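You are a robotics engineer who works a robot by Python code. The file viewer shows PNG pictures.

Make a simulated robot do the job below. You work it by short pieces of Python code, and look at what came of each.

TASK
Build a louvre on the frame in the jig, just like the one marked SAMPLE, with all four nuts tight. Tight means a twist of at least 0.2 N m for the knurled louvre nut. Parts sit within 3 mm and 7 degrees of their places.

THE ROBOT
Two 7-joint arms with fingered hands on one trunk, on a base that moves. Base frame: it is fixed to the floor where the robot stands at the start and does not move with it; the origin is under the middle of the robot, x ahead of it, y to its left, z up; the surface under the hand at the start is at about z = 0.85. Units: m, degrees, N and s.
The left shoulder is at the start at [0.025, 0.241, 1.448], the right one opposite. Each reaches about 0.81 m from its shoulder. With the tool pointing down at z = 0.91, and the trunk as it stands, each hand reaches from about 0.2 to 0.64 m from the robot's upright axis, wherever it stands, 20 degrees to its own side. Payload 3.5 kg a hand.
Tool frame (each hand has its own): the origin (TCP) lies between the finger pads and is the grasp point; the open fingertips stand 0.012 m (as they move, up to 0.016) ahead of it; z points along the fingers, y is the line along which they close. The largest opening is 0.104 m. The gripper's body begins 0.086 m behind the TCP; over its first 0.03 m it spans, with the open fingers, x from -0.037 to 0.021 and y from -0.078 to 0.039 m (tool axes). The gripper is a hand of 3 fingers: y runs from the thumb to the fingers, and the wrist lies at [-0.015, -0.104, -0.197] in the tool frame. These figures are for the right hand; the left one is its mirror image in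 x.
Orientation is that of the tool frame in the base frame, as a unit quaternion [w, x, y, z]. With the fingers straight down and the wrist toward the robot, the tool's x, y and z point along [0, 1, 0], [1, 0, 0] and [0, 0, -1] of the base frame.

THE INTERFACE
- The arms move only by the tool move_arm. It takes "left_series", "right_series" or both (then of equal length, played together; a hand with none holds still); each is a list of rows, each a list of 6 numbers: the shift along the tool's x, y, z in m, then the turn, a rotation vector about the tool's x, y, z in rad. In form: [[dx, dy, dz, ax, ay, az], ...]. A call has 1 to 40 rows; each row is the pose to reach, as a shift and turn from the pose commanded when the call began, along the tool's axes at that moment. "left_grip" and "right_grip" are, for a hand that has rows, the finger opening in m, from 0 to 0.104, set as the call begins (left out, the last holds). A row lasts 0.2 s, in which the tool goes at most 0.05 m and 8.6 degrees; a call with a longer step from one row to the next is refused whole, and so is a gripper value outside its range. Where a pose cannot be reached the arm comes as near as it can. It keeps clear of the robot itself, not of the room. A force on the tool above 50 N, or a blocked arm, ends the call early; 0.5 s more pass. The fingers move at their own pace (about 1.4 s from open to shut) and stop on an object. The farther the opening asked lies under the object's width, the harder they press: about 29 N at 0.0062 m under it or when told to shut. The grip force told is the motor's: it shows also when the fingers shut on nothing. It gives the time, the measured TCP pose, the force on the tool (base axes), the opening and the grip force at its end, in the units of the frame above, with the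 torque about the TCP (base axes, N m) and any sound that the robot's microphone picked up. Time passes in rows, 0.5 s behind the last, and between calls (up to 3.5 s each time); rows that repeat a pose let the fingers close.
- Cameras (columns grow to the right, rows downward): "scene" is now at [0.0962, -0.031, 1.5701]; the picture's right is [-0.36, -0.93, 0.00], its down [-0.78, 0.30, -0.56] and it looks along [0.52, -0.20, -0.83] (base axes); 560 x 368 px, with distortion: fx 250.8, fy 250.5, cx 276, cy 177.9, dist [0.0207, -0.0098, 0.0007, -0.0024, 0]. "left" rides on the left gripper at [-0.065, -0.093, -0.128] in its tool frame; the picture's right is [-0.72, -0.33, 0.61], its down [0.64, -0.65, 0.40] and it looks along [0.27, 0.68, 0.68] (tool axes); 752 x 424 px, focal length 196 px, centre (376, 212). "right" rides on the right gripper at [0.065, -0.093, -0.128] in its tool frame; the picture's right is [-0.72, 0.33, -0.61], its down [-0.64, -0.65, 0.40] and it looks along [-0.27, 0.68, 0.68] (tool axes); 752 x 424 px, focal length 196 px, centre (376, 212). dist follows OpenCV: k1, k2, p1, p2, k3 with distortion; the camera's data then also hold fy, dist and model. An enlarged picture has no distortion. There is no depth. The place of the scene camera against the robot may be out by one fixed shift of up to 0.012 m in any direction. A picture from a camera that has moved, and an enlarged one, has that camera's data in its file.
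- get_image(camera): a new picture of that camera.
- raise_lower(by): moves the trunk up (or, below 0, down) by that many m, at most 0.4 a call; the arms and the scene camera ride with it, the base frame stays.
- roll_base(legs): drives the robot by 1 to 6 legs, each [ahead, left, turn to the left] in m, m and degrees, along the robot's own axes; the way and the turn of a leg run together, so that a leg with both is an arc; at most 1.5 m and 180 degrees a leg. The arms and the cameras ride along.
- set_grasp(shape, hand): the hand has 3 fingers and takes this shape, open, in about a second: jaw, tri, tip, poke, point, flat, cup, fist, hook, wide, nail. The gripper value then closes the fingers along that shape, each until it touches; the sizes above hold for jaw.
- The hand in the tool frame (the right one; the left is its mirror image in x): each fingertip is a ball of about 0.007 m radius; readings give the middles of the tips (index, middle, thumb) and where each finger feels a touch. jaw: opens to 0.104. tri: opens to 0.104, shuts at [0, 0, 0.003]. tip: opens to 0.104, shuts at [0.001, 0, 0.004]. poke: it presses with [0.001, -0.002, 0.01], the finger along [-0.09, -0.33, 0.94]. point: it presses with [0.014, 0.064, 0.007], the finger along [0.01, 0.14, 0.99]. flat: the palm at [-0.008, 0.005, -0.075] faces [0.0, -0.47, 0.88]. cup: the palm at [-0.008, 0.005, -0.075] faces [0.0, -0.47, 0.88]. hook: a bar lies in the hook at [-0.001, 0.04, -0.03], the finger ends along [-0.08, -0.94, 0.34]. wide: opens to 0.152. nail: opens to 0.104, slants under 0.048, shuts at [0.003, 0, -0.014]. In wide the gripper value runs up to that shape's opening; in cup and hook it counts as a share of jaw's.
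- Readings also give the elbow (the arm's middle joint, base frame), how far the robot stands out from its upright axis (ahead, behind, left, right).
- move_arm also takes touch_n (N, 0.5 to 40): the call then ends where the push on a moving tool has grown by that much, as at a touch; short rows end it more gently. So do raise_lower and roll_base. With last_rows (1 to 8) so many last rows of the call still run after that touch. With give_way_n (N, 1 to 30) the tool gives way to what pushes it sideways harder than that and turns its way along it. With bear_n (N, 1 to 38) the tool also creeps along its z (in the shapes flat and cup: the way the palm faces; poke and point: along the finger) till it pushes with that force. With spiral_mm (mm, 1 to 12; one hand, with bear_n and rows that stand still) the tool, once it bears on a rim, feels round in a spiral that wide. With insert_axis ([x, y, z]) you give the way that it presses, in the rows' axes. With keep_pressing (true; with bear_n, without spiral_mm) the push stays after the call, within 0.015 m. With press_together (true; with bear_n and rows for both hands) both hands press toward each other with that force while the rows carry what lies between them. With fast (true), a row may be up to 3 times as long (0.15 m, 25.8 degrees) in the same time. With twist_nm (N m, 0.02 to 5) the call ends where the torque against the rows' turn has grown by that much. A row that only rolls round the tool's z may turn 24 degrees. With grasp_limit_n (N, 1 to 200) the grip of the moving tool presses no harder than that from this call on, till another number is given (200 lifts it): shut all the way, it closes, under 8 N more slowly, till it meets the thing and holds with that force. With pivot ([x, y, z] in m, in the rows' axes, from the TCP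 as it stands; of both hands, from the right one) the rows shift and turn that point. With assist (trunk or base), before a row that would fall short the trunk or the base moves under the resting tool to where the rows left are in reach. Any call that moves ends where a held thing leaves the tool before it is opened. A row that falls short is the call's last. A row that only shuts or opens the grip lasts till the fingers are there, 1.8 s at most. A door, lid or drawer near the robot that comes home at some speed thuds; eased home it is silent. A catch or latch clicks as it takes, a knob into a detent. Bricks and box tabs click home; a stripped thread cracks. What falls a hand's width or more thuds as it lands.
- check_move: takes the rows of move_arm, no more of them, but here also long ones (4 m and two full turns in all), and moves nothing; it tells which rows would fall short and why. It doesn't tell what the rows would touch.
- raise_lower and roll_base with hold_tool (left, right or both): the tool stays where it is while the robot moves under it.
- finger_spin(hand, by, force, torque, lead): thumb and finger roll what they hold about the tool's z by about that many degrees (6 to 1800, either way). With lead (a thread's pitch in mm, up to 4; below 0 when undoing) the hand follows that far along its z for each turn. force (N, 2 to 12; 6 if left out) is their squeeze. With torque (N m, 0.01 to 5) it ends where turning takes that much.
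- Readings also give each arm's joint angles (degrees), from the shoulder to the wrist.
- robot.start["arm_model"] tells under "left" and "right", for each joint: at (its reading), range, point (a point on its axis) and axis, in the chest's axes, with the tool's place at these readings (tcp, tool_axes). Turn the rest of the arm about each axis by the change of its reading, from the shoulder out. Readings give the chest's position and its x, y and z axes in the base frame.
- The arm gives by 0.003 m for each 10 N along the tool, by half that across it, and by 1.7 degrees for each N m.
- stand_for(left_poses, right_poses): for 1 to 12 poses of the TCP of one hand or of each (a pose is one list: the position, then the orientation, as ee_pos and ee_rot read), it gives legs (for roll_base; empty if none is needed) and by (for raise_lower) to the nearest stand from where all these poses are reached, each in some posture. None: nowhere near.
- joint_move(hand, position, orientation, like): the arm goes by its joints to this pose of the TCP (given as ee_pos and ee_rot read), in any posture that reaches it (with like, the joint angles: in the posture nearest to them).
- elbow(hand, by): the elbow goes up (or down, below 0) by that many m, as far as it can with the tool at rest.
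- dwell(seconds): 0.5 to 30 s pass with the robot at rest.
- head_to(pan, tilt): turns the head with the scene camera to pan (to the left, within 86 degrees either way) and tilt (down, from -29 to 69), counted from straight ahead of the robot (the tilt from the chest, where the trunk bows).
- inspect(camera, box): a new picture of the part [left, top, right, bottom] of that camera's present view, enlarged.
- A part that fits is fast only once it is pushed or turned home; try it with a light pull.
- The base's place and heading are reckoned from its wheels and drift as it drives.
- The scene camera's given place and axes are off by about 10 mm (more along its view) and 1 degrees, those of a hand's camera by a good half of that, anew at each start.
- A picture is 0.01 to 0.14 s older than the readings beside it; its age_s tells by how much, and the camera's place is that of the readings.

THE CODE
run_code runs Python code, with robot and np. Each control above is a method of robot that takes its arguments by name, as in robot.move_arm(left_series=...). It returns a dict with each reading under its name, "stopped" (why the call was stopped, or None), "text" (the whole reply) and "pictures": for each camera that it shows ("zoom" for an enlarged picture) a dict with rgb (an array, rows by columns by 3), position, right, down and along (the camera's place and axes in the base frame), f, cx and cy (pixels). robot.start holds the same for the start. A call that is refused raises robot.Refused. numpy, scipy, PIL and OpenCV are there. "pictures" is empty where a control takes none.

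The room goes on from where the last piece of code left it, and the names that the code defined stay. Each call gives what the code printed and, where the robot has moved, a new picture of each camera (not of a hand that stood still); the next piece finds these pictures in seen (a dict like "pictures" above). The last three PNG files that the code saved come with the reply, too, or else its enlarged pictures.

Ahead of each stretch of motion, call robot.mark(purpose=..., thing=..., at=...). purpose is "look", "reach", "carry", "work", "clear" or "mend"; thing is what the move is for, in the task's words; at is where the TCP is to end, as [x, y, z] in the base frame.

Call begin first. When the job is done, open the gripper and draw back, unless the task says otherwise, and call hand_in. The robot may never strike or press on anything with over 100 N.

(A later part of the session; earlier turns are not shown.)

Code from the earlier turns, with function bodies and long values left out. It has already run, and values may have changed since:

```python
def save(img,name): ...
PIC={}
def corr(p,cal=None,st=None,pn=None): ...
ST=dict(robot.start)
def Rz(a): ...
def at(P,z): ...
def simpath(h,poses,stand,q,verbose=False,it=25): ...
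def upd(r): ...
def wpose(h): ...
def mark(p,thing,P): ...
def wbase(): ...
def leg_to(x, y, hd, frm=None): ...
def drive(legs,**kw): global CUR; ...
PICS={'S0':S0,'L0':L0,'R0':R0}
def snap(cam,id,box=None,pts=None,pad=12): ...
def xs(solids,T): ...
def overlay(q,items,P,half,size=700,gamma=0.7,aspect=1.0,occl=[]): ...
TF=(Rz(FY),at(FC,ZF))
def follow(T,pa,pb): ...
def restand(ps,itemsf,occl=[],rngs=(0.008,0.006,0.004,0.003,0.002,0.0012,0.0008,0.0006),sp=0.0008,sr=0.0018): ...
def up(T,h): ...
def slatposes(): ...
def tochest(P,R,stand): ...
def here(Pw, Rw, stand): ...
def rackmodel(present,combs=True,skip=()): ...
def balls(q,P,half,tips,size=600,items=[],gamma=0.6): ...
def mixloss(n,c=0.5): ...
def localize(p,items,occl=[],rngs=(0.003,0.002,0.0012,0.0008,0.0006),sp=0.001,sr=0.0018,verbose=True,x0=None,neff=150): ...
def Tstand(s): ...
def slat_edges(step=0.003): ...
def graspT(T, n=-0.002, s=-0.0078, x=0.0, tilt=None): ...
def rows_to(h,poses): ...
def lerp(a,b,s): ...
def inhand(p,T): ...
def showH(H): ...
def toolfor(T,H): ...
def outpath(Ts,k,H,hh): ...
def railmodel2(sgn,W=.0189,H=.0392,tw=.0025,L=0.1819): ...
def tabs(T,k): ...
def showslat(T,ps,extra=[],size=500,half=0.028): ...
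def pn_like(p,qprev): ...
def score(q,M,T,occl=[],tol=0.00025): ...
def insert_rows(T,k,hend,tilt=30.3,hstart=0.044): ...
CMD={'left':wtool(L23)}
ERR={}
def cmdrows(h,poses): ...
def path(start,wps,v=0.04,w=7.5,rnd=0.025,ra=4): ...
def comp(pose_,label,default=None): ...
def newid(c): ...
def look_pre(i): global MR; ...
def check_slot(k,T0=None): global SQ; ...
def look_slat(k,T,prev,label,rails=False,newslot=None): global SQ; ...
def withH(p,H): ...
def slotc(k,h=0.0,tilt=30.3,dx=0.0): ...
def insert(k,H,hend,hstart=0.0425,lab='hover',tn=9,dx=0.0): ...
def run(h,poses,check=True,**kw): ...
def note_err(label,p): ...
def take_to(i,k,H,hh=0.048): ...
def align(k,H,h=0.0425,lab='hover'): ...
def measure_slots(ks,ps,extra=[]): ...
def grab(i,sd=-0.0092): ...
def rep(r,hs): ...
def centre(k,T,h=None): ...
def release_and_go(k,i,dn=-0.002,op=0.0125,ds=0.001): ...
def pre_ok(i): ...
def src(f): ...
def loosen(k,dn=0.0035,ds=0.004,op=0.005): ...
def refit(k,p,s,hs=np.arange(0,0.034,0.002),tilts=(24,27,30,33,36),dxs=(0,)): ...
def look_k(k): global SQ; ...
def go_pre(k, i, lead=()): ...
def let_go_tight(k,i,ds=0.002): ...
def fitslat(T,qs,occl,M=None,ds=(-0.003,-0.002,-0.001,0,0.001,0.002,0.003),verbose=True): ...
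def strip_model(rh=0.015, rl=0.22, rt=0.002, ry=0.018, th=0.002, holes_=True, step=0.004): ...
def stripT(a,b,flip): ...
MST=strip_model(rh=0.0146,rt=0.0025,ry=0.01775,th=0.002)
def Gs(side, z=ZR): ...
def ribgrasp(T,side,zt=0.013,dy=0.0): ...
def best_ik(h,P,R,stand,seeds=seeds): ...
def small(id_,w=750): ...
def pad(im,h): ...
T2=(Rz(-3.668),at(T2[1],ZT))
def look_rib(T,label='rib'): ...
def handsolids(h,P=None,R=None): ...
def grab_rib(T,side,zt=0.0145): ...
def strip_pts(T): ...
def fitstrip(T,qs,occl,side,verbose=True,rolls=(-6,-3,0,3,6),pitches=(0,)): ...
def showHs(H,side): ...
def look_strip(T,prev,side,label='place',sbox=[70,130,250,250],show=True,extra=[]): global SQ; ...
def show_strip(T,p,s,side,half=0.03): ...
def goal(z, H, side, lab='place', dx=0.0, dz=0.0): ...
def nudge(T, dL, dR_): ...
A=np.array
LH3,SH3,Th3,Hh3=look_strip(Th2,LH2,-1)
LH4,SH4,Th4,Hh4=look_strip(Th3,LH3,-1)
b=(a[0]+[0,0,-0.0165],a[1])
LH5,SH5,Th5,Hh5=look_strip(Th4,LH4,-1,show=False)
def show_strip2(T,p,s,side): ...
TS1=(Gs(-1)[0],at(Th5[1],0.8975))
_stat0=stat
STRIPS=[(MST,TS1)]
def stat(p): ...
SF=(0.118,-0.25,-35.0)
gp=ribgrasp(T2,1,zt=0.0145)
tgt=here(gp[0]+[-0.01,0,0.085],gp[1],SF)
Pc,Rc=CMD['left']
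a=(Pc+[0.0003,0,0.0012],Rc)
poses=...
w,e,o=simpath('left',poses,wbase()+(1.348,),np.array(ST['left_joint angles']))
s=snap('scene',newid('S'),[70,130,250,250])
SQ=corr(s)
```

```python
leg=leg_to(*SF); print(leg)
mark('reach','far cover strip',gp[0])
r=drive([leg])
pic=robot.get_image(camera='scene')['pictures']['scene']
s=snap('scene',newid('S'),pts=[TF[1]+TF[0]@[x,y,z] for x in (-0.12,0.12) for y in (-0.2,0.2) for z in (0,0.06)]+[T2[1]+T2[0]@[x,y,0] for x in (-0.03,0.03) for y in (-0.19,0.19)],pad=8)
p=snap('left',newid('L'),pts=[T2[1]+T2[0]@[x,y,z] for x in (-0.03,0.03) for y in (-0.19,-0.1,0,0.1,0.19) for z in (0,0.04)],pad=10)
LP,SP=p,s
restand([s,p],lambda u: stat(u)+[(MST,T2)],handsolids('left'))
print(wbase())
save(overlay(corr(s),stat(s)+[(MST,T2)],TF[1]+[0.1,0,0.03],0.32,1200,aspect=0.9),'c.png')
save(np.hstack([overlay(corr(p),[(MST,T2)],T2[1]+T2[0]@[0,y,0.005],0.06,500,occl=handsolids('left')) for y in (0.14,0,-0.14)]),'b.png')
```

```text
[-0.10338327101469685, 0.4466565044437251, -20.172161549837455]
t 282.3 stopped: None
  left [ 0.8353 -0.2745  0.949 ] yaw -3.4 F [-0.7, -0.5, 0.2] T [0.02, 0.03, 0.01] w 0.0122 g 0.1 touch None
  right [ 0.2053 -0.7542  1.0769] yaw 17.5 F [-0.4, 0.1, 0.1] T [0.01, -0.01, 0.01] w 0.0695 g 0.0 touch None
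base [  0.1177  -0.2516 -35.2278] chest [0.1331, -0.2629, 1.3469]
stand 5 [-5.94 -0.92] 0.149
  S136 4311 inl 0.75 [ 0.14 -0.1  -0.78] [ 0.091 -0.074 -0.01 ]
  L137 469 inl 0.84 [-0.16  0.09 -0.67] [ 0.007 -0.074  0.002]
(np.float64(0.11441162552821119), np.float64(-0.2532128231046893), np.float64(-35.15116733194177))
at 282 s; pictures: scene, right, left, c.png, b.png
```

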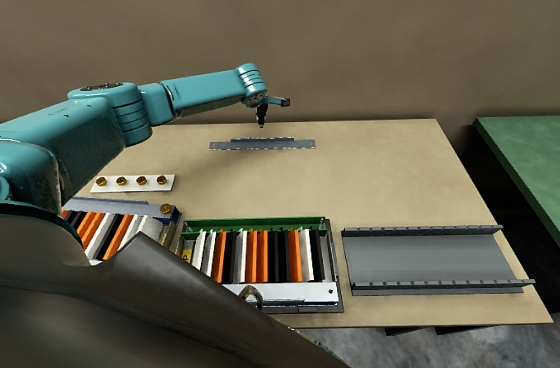

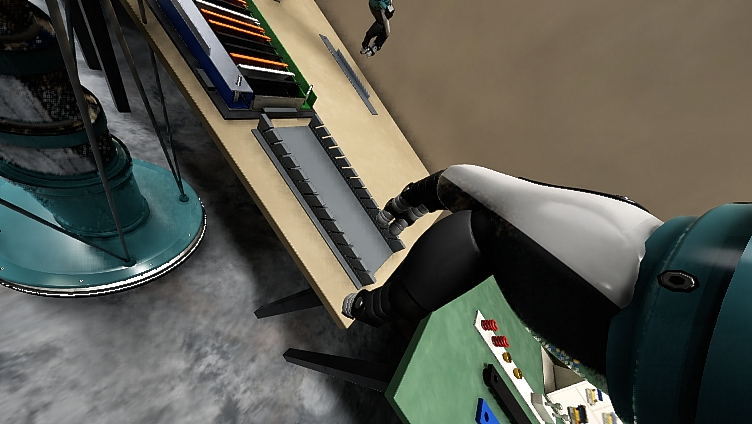

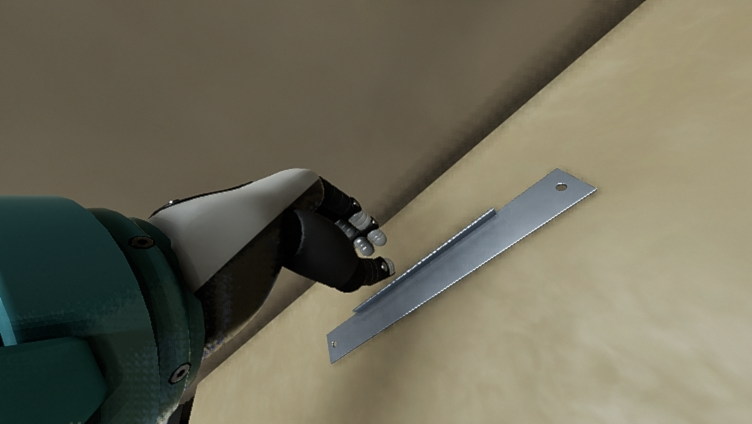

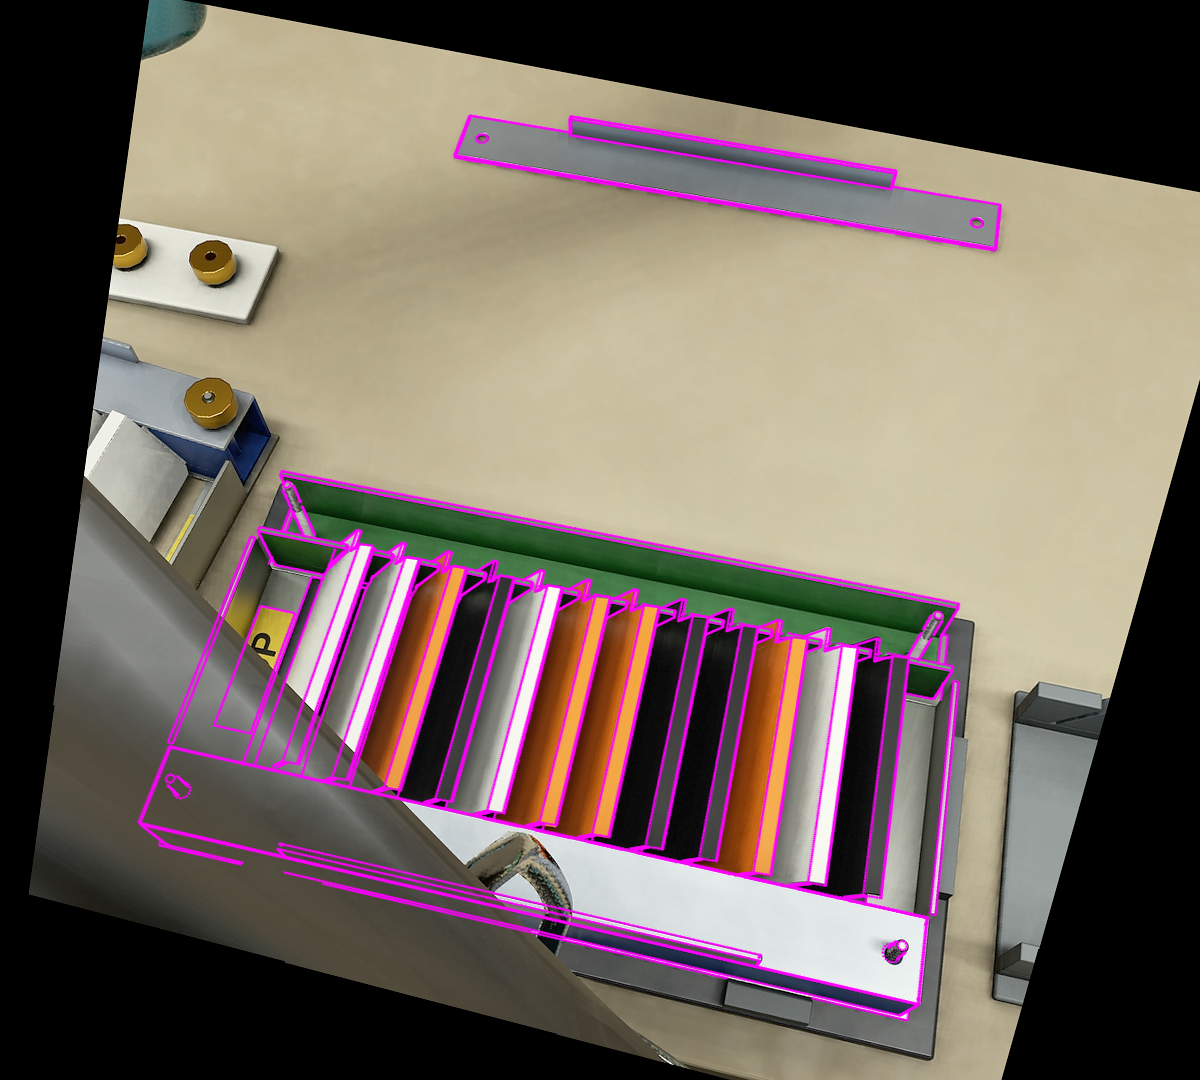

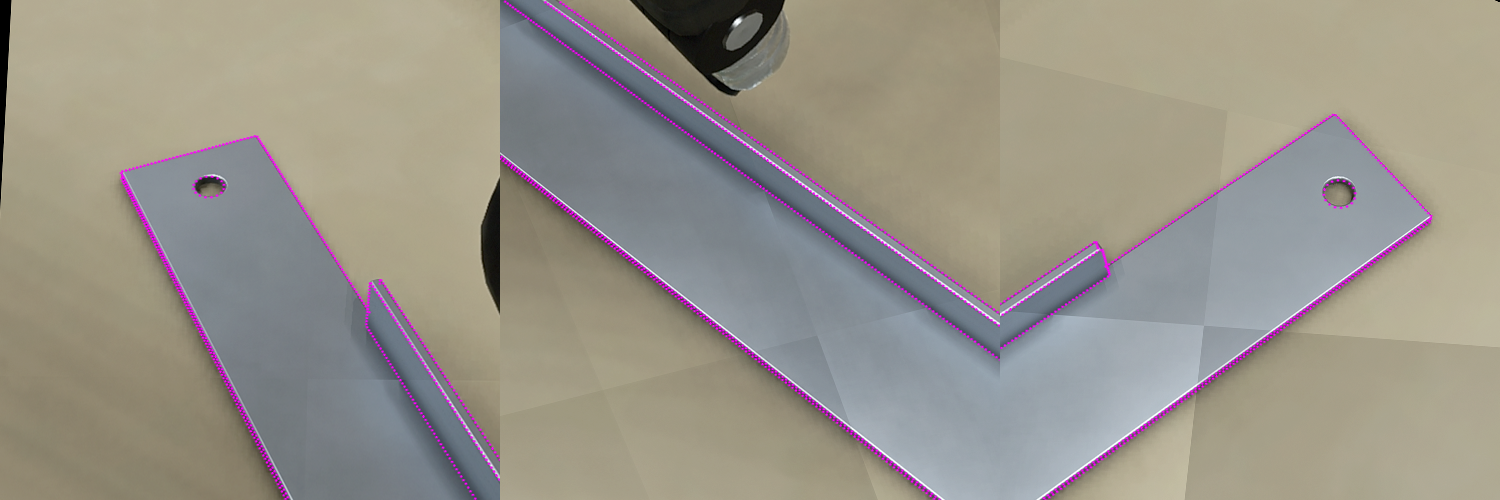

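```python
def cmd_after_drive(b0):
    b1=wbase(); dR=Rz(b1[2]-b0[2]); P,R=CMD['left']; CMD['left']=(dR@(P-[b0[0],b0[1],0])+[b1[0],b1[1],0],dR@R)
cmd_after_drive((0.02409,-0.69633,-14.828)); note_err('rib',LP); SQ=corr(SP)
SN=snap('scene',newid('S'),[80,165,190,225]); PIC[SN['id']]=pn_like(SN,SQ)
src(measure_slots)
g=ribgrasp(T2,1,zt=0.0148); g=(g[0]+g[1]@[-0.0012,0.0004,0],g[1]); a=comp((g[0]+[0,0,0.024],g[1]),'rib')
r=run('left',path(CMD['left'],[(a[0]+[0,0,0.02],a[1]),a],v=0.025,rnd=0.01,ra=3))
LP=look_rib(T2)
```

```text
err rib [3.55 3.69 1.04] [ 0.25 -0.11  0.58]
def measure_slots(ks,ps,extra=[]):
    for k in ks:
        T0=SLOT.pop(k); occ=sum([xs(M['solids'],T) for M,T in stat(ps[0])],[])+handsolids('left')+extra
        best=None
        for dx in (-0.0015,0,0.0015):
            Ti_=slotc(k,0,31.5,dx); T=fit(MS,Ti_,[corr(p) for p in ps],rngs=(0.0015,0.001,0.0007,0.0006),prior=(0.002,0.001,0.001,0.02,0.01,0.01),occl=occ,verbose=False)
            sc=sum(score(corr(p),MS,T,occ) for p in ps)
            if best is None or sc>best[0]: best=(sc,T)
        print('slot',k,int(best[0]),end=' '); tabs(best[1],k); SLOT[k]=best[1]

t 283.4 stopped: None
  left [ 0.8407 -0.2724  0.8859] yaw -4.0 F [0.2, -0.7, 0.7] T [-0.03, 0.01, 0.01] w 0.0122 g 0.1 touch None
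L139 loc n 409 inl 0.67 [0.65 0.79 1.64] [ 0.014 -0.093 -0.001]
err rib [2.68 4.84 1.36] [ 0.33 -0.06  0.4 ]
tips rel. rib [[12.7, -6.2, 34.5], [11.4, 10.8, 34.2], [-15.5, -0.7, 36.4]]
at 283 s; pictures: scene, left, b.png
```

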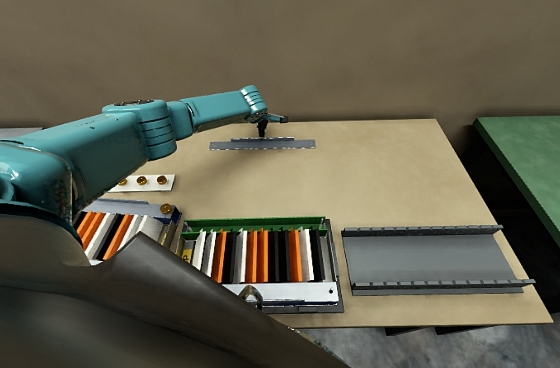

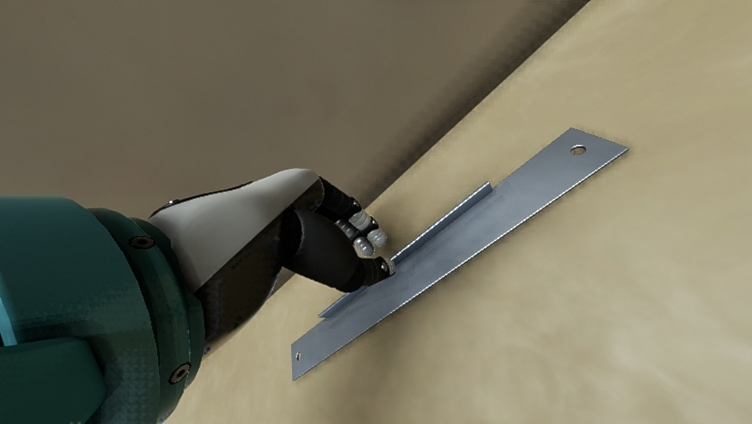

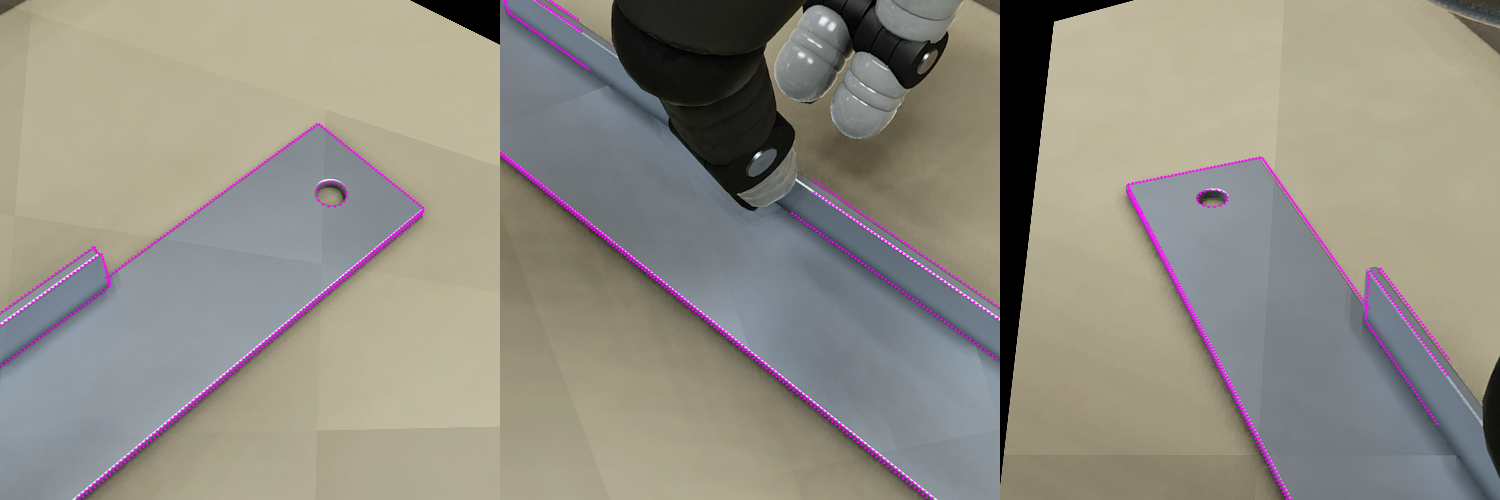

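```python
LG,Tg_,Hg=grab_rib(T2,1,zt=0.0148)
assert ST['left_grip_force']>20 and all(t is not None for t in ST['left_touch'])
mark('carry','far cover strip',ribgrasp(Gs(1),1)[0])
P0=wpose('left')[0]; r=upd(robot.raise_lower(by=0.10)); rep(r,['left','right']); print(ST['chest position'],ST['left_joint angles'])
P1=wpose('left')[0]; print(P1-P0); CMD['left']=(CMD['left'][0]+(P1-P0),CMD['left'][1])
Pt,Rt=wpose('left'); Tn=(Rt@Hg[0],Pt+Rt@Hg[1])
LA=snap('left',newid('L'),pts=strip_pts(Tn),pad=10); PIC[LA['id']]=PIC[LG['id']].copy(); Tn=follow(Tg_,LG,LA)
Ta=fitstrip(Tn,[corr(LA)],handsolids('left'),1,rolls=(-12,-8,-4,0),pitches=(-2,0,2)); Ha=inhand(LA,Ta); showHs(Ha,1)
save(np.hstack([overlay(corr(LA),[(MST,Ta)],Ta[1]+Ta[0]@[0,y,0.005],0.06,500,occl=handsolids('left')) for y in (0.14,0,-0.14)]),'b.png')
```

```text
t 285.1 stopped: None
  left [ 0.8436 -0.2749  0.8625] yaw -3.4 F [0.9, -0.5, 0.9] T [0.0, 0.01, 0.01] w 0.0122 g 0.0 touch None
t 286.5 stopped: None
  left [ 0.8432 -0.2742  0.8615] yaw -3.3 F [-0.11, 0.04, 0.27] T [0.0, -0.05, 0.02] w 0.0 g 29.2 touch [[-0.0053, 0.0021, 0.0047], [0.011, 0.0018, 0.0034], [0.0, -0.0014, 0.0027]]
[[-0.0062, 0.006, 0.0039], [0.0106, 0.0062, 0.0035], [0.0009, -0.0068, 0.0012]]
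fit n [405] inl 0.75 d [1.69 0.16 3.04] [0.   1.7  0.55] sd [0.04 0.08 0.05] [0.03 0.13 0.02]
err ribg [3.55 4.5  3.6 ] [0.06 0.   0.77]
in hand [  1.94 -17.34  14.  ] [ 1.66  0.18 -0.19]
t 288.4 stopped: None
  left [ 0.8431 -0.2738  0.9605] yaw -3.5 F [0.3, 0.5, -1.6] T [0.0, -0.01, 0.01] w 0.0 g 29.2 touch [[-0.0064, 0.0025, 0.0031], [0.0123, 0.0017, 0.0024], [0.0002, -0.0007, 0.0022]]
  right [ 0.204  -0.7541  1.177 ] yaw 17.6 F [-0.8, -0.9, -0.3] T [0.01, 0.01, -0.03] w 0.0695 g 0.0 touch None
[0.125, -0.2552, 1.4461] [49.0, 19.6, -33.5, 28.4, 13.5, -41.1, 43.5]
[-0.0001  0.0004  0.099 ]
cands [266, 293, 258, 266, 317, 278, 295, 319, 212, 294, 319, 259]
in hand [  2.05 -17.55  13.74] [ 1.32 -0.21  0.38]
at 288 s; pictures: scene, right, left, b.png
```

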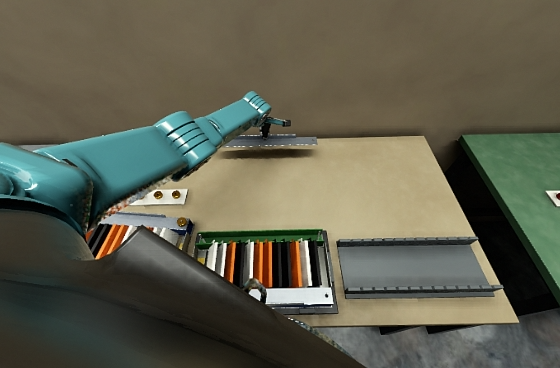

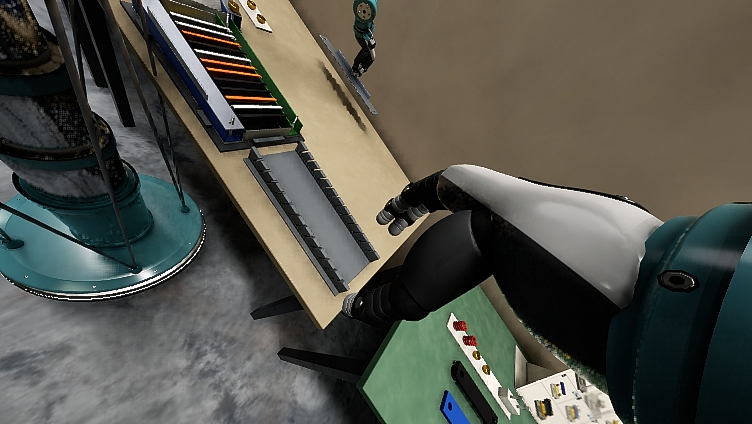

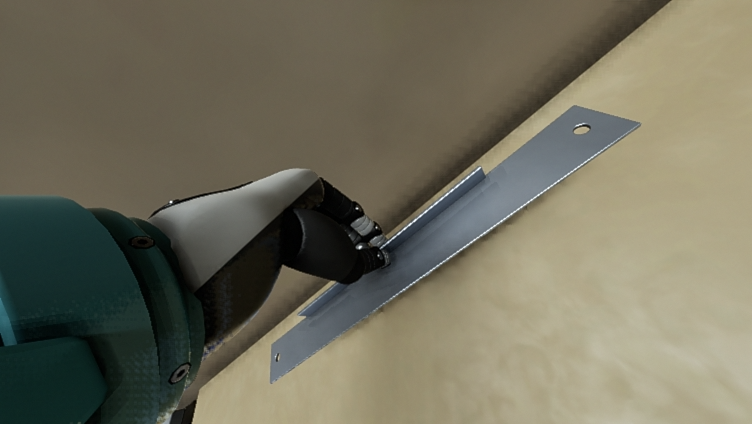

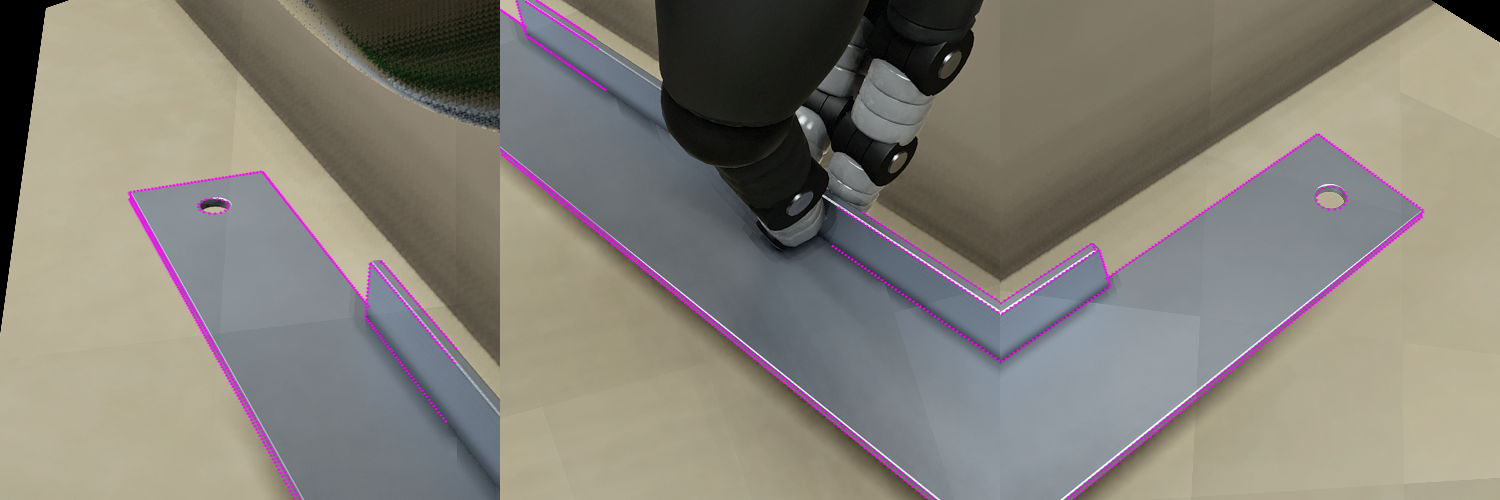

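```python
ERR['place']=(np.array([0.0025,0.0035,0.001]),ERR['rib'][1])
g1=goal(0.946,Ha,1); g2=goal(0.928,Ha,1,dz=0.0015)
poses=path(CMD['left'],[g1,g2],v=0.028,w=3,rnd=0.016,ra=6); poses+=[poses[-1]]; print(len(poses))
r=run('left',poses); print(ST['left_joint angles'],ST['left_elbow'])
SB=[170,205,350,315]
s=snap('scene',newid('S'),SB); localize(s,stat(s),handsolids('left'),rngs=(0.004,0.003,0.002,0.0012,0.0008,0.0006),sp=0.0015); SQ=corr(s)
LH,SH,Th,Hh=look_strip(Ta,LA,1,sbox=SB)
```

```text
20
t 292.5 stopped: None
  left [ 0.5188 -0.2458  0.943 ] yaw -2.9 F [-0.3, 0.1, -1.8] T [-0.02, -0.02, -0.01] w 0.0004 g 29.0 touch [[-0.0051, 0.0013, 0.0019], [0.0095, 0.0026, 0.0022], [-0.0006, -0.0007, 0.0025]]
[-4.9, 29.6, -38.2, 112.6, -18.5, -80.3, 78.7] [0.3503, 0.0418, 1.1735]
S142 loc n 2803 inl 0.75 [ 0.31  0.26 -0.46] [ 0.035 -0.019 -0.077]
L143 loc n 2301 inl 0.74 [ 1.07 -0.21 -0.11] [ 0.043 -0.005  0.046]
S144 loc n 2762 inl 0.77 [ 0.38  0.22 -0.65] [ 0.057 -0.025 -0.141]
err place [ 3.27 -0.13  1.98] [0.27 0.13 0.57]
cands [552, 554, 556, 555, 555, 553, 555, 555, 553]
in hand [  1.77 -17.65  13.93] [ 0.75 -0.36  0.23]
holes - studs (mm) [array([-0.3 , -3.81, 10.1 ]), array([ 1.52, -4.12,  9.82])] angles [ 0.03 -0.39  0.32]
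at 293 s; pictures: scene, left, b.png
```

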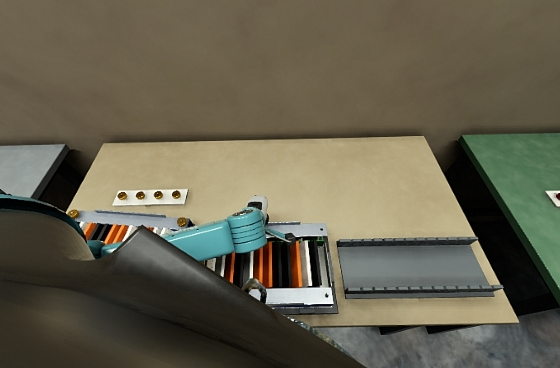

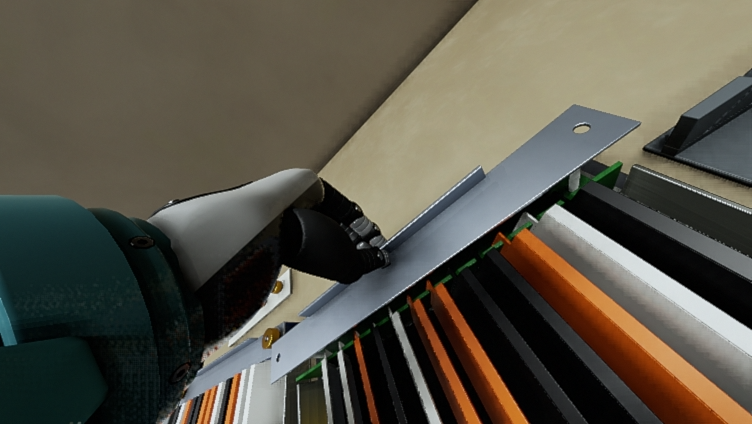

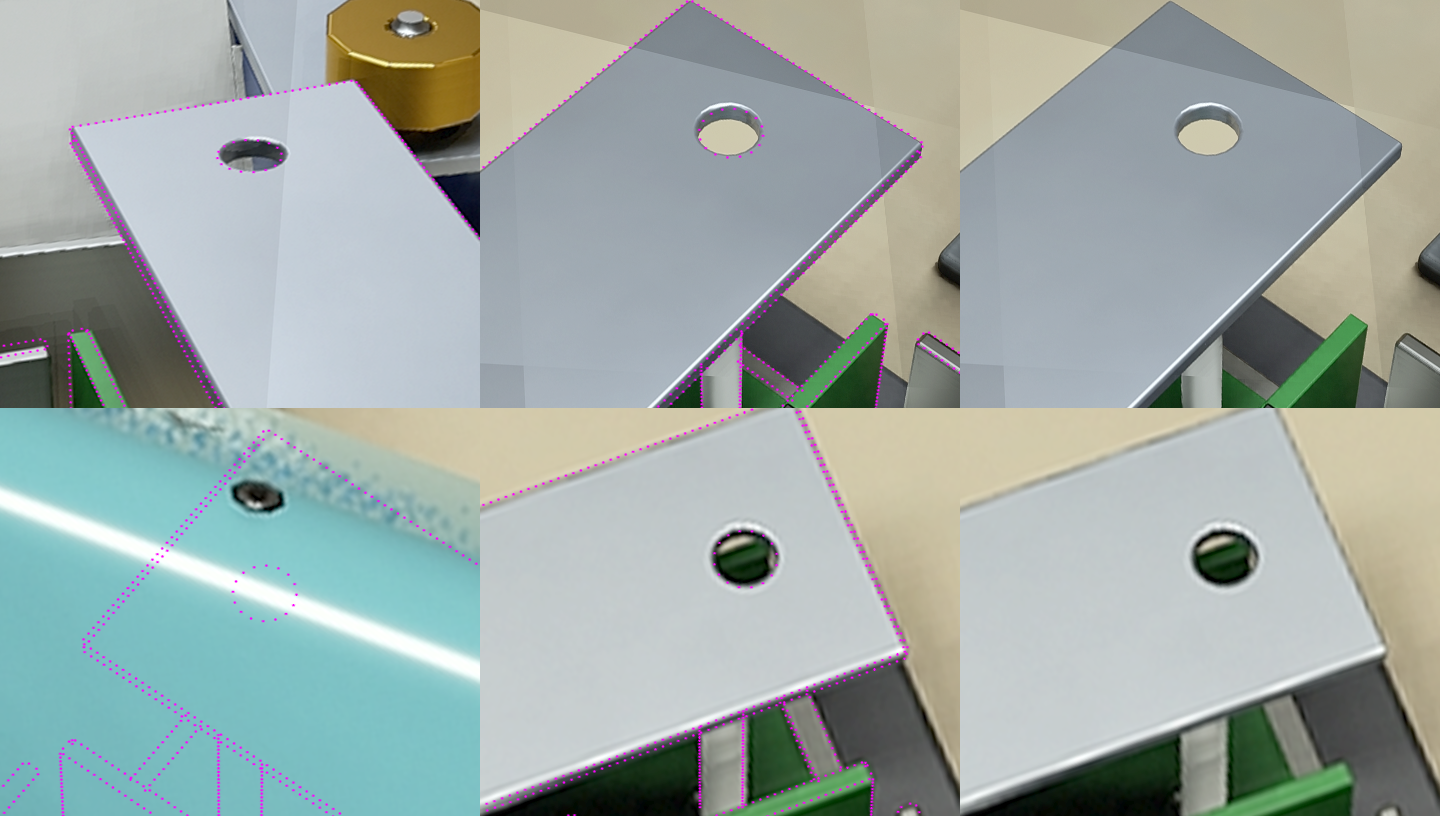

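```python
a=nudge(Th,A([0.4,3.8,-4.0])/1000,A([-1.4,4.1,-4.5])/1000); b=nudge(Th,A([0.4,3.8,-7.0])/1000,A([-1.4,4.1,-8.5])/1000)
r=run('left',[lerp(CMD['left'],a,0.4),a,lerp(a,b,0.7),b],touch_n=4)
LH2,SH2,Th2,Hh2=look_strip(Th,LH,1,sbox=SB)
measure_slots(list(range(12)),[SP,PICS['S135'],LH],extra=xs(MST['solids'],Th))
```

```text
t 293.6 stopped: None
  left [ 0.5181 -0.2429  0.9345] yaw -3.4 F [0.7, -0.7, -1.4] T [-0.02, -0.02, -0.02] w 0.0004 g 28.4 touch [[-0.0051, 0.0018, 0.0022], [0.0082, 0.0024, 0.0033], [0.0005, -0.001, 0.0038]]
L145 loc n 2221 inl 0.72 [ 0.55 -0.71 -0.78] [ 0.053  0.028 -0.063]
S146 loc n 2772 inl 0.77 [ 0.59  0.19 -0.91] [ 0.069 -0.025 -0.186]
err place [4.33 0.53 1.71] [-0.03  0.15  0.41]
cands [546, 549, 548, 547, 548, 549, 549, 546, 549]
in hand [  1.75 -17.67  13.92] [ 0.77 -0.31  0.24]
holes - studs (mm) [array([1.66, 0.69, 2.07]), array([0.65, 0.54, 1.82])] angles [ 0.03 -0.37 -0.16]
slot 0 415 tab near [1.35 0.22 0.1 ] far [ 1.35  0.84 -0.28] rot [2.53 0.18 0.28]
slot 1 427 tab near [-0.74  0.26 -0.71] far [-0.74  0.75 -0.89] rot [2.12 0.08 0.23]
slot 2 495 tab near [ 0.15  0.24 -0.63] far [ 0.14  0.7  -1.15] rot [2.11 0.24 0.21]
slot 3 448 tab near [-0.11 -0.13  0.39] far [-0.12  0.65 -0.73] rot [2.21 0.52 0.36]
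slot 4 467 tab near [ 0.45 -0.06 -0.5 ] far [ 0.44  0.64 -0.29] rot [ 2.25 -0.1   0.32]
slot 5 479 tab near [-0.89  0.04 -0.48] far [-0.9   0.59 -0.2 ] rot [ 2.3  -0.13  0.26]
slot 6 484 tab near [-0.53  0.4   0.47] far [-0.53  0.73  0.51] rot [ 2.21 -0.02  0.16]
slot 7 380 tab near [-0.91  0.51  0.42] far [-0.92  0.93 -0.56] rot [2.85 0.45 0.2 ]
slot 8 471 tab near [0.3  0.28 0.14] far [ 0.29  0.68 -0.65] rot [2.64 0.36 0.18]
slot 9 489 tab near [-1.22 -0.04  0.48] far [-1.22  0.49  0.35] rot [1.94 0.06 0.25]
slot 10 473 tab near [0.56 0.26 1.58] far [0.56 0.4  0.41] rot [1.66 0.54 0.06]
slot 11 462 tab near [1.11 0.06 0.25] far [ 1.1   0.42 -0.46] rot [2.34 0.33 0.17]
at 294 s; pictures: scene, left, b.png
```

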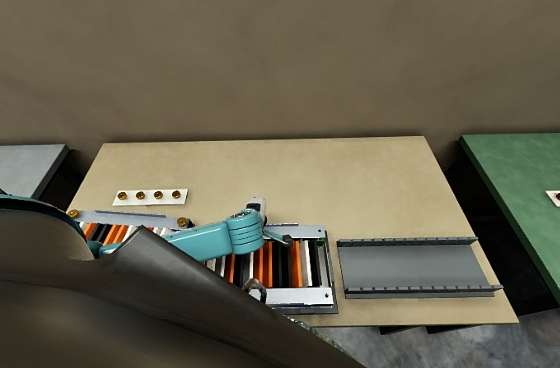

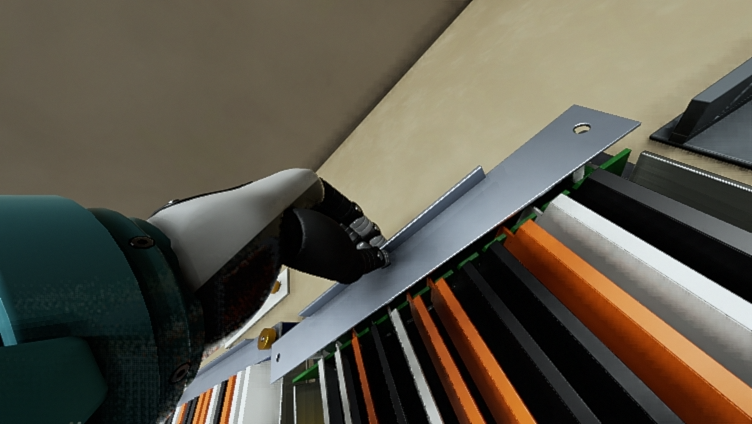

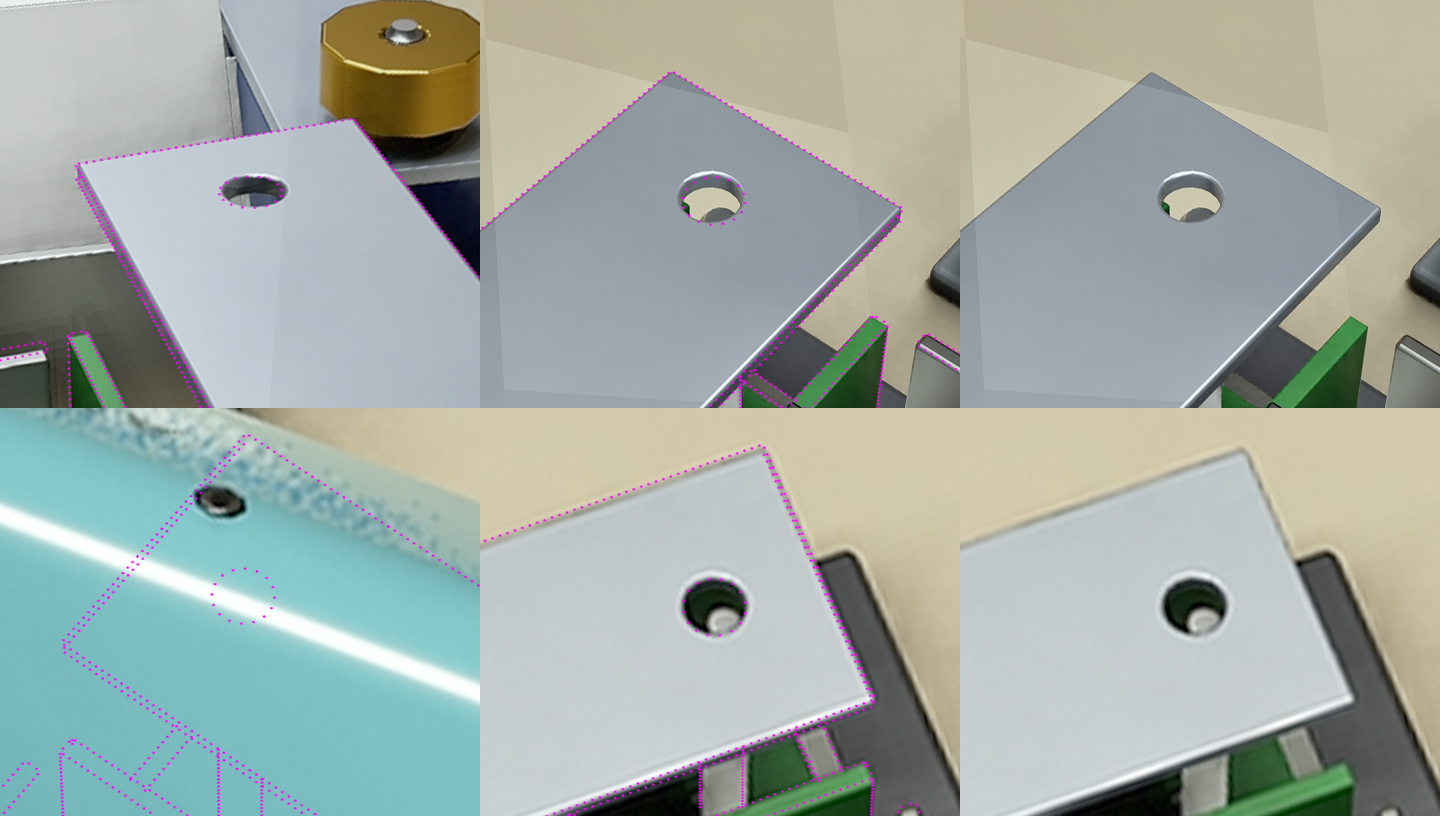

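```python
a=nudge(Th2,A([-1.4,-0.55,-0.5])/1000,A([-0.8,-0.55,-0.5])/1000); b=(a[0]+[0,0,-0.007],a[1])
r=run('left',[a,lerp(a,b,0.1),lerp(a,b,0.35),lerp(a,b,0.7),b],touch_n=4)
LH3,SH3,Th3,Hh3=look_strip(Th2,LH2,1,sbox=SB)
```

```text
t 295.2 stopped: None
  left [ 0.5196 -0.2431  0.9289] yaw -3.4 F [0.4, -0.7, -0.6] T [-0.05, -0.03, 0.02] w 0.0004 g 29.0 touch [[-0.0053, 0.0024, 0.0032], [0.0093, 0.0014, 0.0027], [0.0003, -0.0006, 0.0025]]
L147 loc n 2045 inl 0.82 [ 0.13 -0.06 -0.26] [0.027 0.032 0.044]
S148 loc n 2644 inl 0.78 [ 0.49  0.17 -0.63] [ 0.071 -0.029 -0.172]
err place [4.39 0.25 1.94] [-0.02  0.15  0.32]
cands [493, 536, 519, 539, 532, 537, 540, 534, 536]
in hand [  1.76 -17.64  13.95] [ 0.69 -0.3   0.24]
holes - studs (mm) [array([ 0.61, -0.11, -5.17]), array([-0.32, -0.26, -5.55])] angles [ 0.05 -0.44 -0.15]
at 295 s; pictures: scene, left, b.png
```

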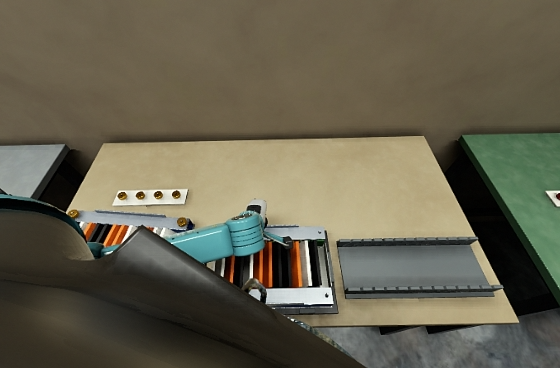

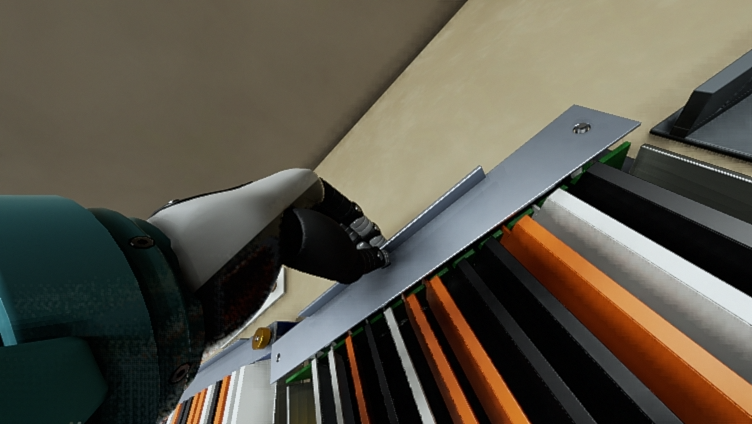

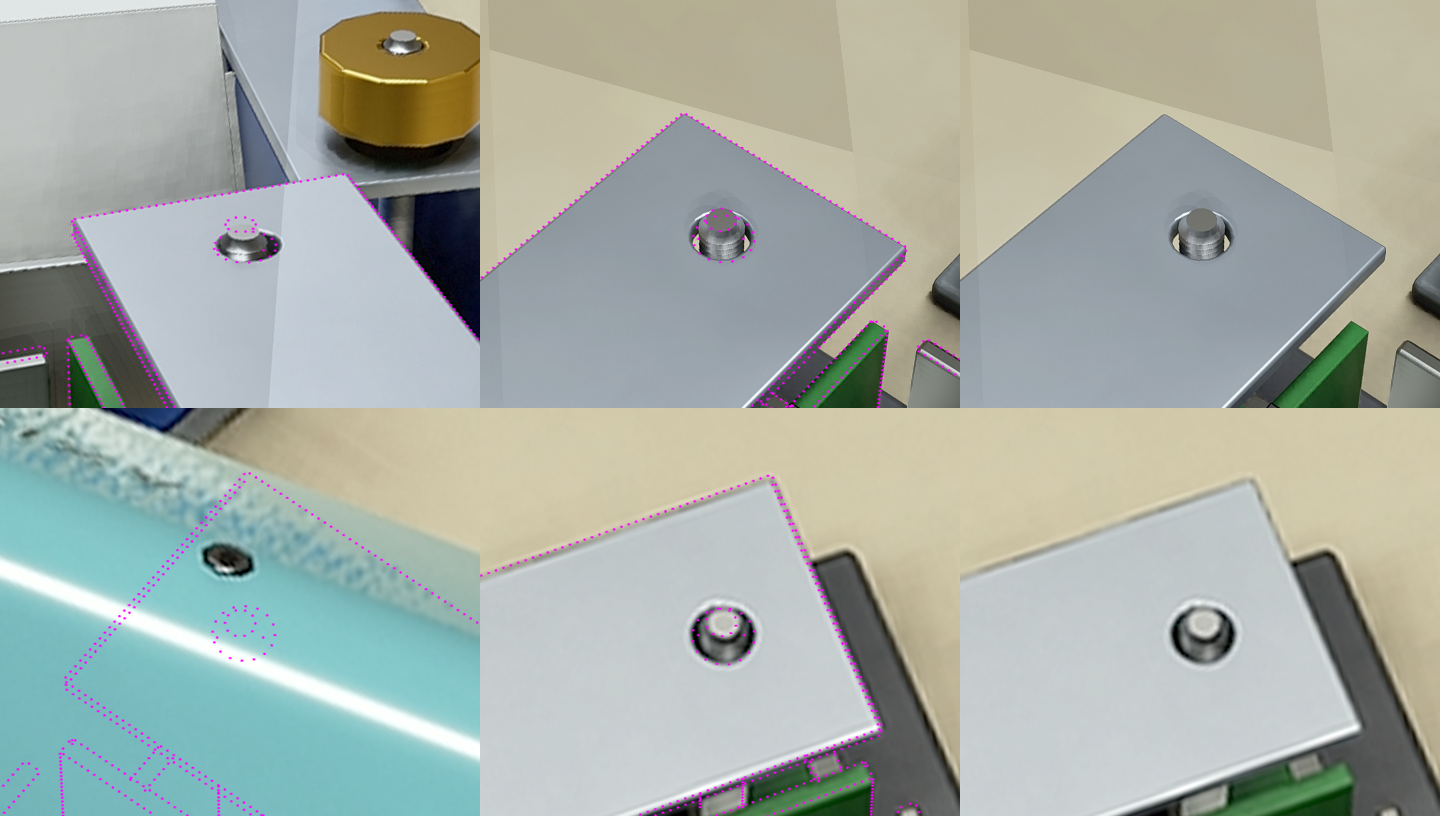

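```python
a=nudge(Th3,A([-0.1,0.1,-1.0])/1000,A([0.5,0.1,-1.0])/1000); b=(a[0]+[0,0,-0.0168],a[1])
r=run('left',[a]+[lerp(a,b,s) for s in (0.15,0.33,0.51,0.68,0.82,0.92,1.0)],touch_n=5)
LH5,SH5,Th5,Hh5=look_strip(Th3,LH3,1,show=False,sbox=SB)
show_strip2(Th5,LH5,SH5,1); print(Th5[1])
```

```text
t 296.9 stopped: stopped in row 6 (left hand): the force on the tool changed by as much as was asked; the commanded pose now lies on the row's line, as far along as the tool got
  left [ 0.5173 -0.2429  0.9189] yaw -3.2 F [1.3, 0.2, -0.2] T [0.01, 0.0, -0.01] w 0.0 g 28.7 touch [[-0.0052, 0.0023, 0.004], [0.0119, 0.0021, 0.0027], [-0.0001, -0.0022, 0.0027]]
L149 loc n 1538 inl 0.82 [ 1.03 -0.16 -0.18] [-0.034 -0.006 -0.016]
S150 loc n 2394 inl 0.78 [ 0.64  0.09 -0.51] [ 0.078 -0.023 -0.176]
command reset
err place [4.39 0.25 1.94] [0.27 0.14 0.5 ]
cands [462, 506, 508, 458, 505, 506, 508, 506, 507]
in hand [  2.31 -17.98  13.38] [ 3.7   1.16 -0.12]
holes - studs (mm) [array([-1.97,  0.39, -9.3 ]), array([  1.05,   0.17, -19.88])] angles [1.79 2.57 0.6 ]
[ 0.5018 -0.2404  0.9043]
at 297 s; pictures: scene, left, b.png
```

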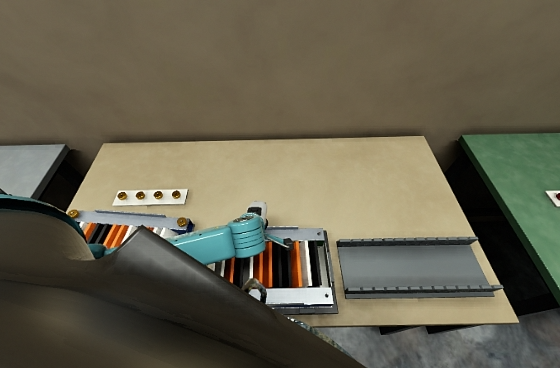

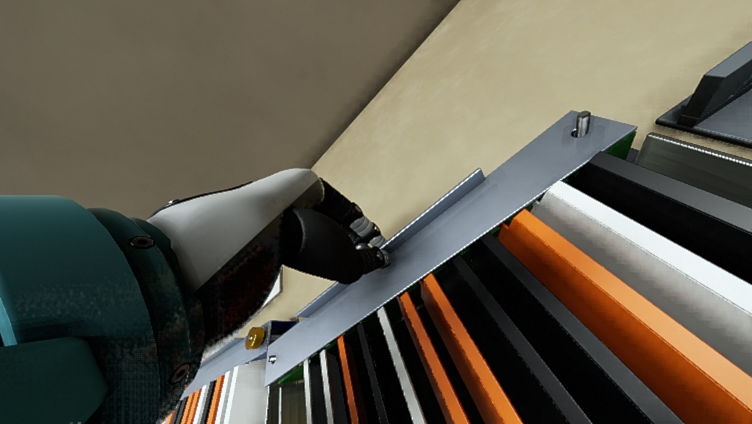

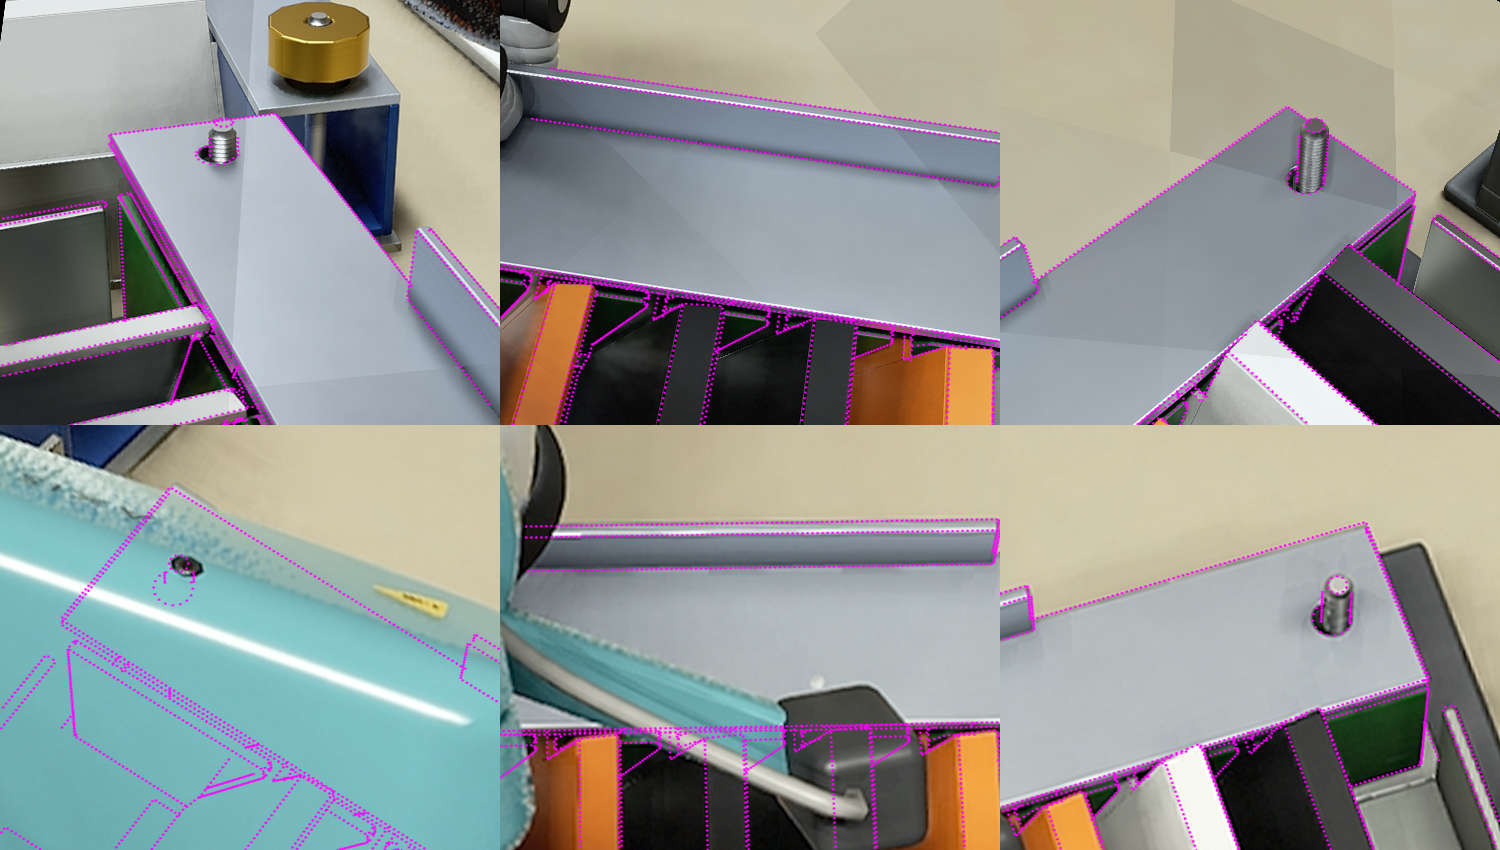

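```python
mark('mend','far cover strip',ribgrasp(Gs(1),1)[0])
a=nudge(Th5,A([0.3,-0.2,1.0])/1000,A([0.0,-0.2,1.5])/1000); b=nudge(Th5,A([3.0,-0.3,1.0])/1000,A([0.0,-0.3,2.0])/1000)
r=run('left',[a,lerp(a,b,0.6),b],touch_n=6)
LH6,SH6,Th6,Hh6=look_strip(Th5,LH5,1,show=False,sbox=SB)
show_strip2(Th6,LH6,SH6,1); print(Th6[1])
```

```text
t 298.0 stopped: None
  left [ 0.5194 -0.2447  0.9209] yaw -3.8 F [-0.5, 0.4, -1.9] T [-0.01, -0.01, -0.01] w 0.0 g 29.3 touch [[-0.0053, 0.0024, 0.0028], [0.011, 0.0025, 0.0032], [0.0001, -0.0017, 0.0028]]
L151 loc n 1755 inl 0.73 [ 0.03 -1.08 -2.29] [-0.064 -0.006  0.146]
S152 loc n 2536 inl 0.79 [ 0.5   0.04 -0.5 ] [ 0.088 -0.032 -0.188]
err place [3.64 0.2  1.64] [0.36 0.07 0.52]
cands [480, 449, 448, 450, 448, 446, 455, 451, 446]
in hand [  2.22 -17.93  13.57] [3.05 0.5  0.12]
holes - studs (mm) [array([  1.02,  -0.08, -10.42]), array([ -0.32,  -0.14, -16.76])] angles [ 1.07  1.88 -0.19]
[ 0.5026 -0.2408  0.9053]
at 298 s; pictures: scene, b.png
```

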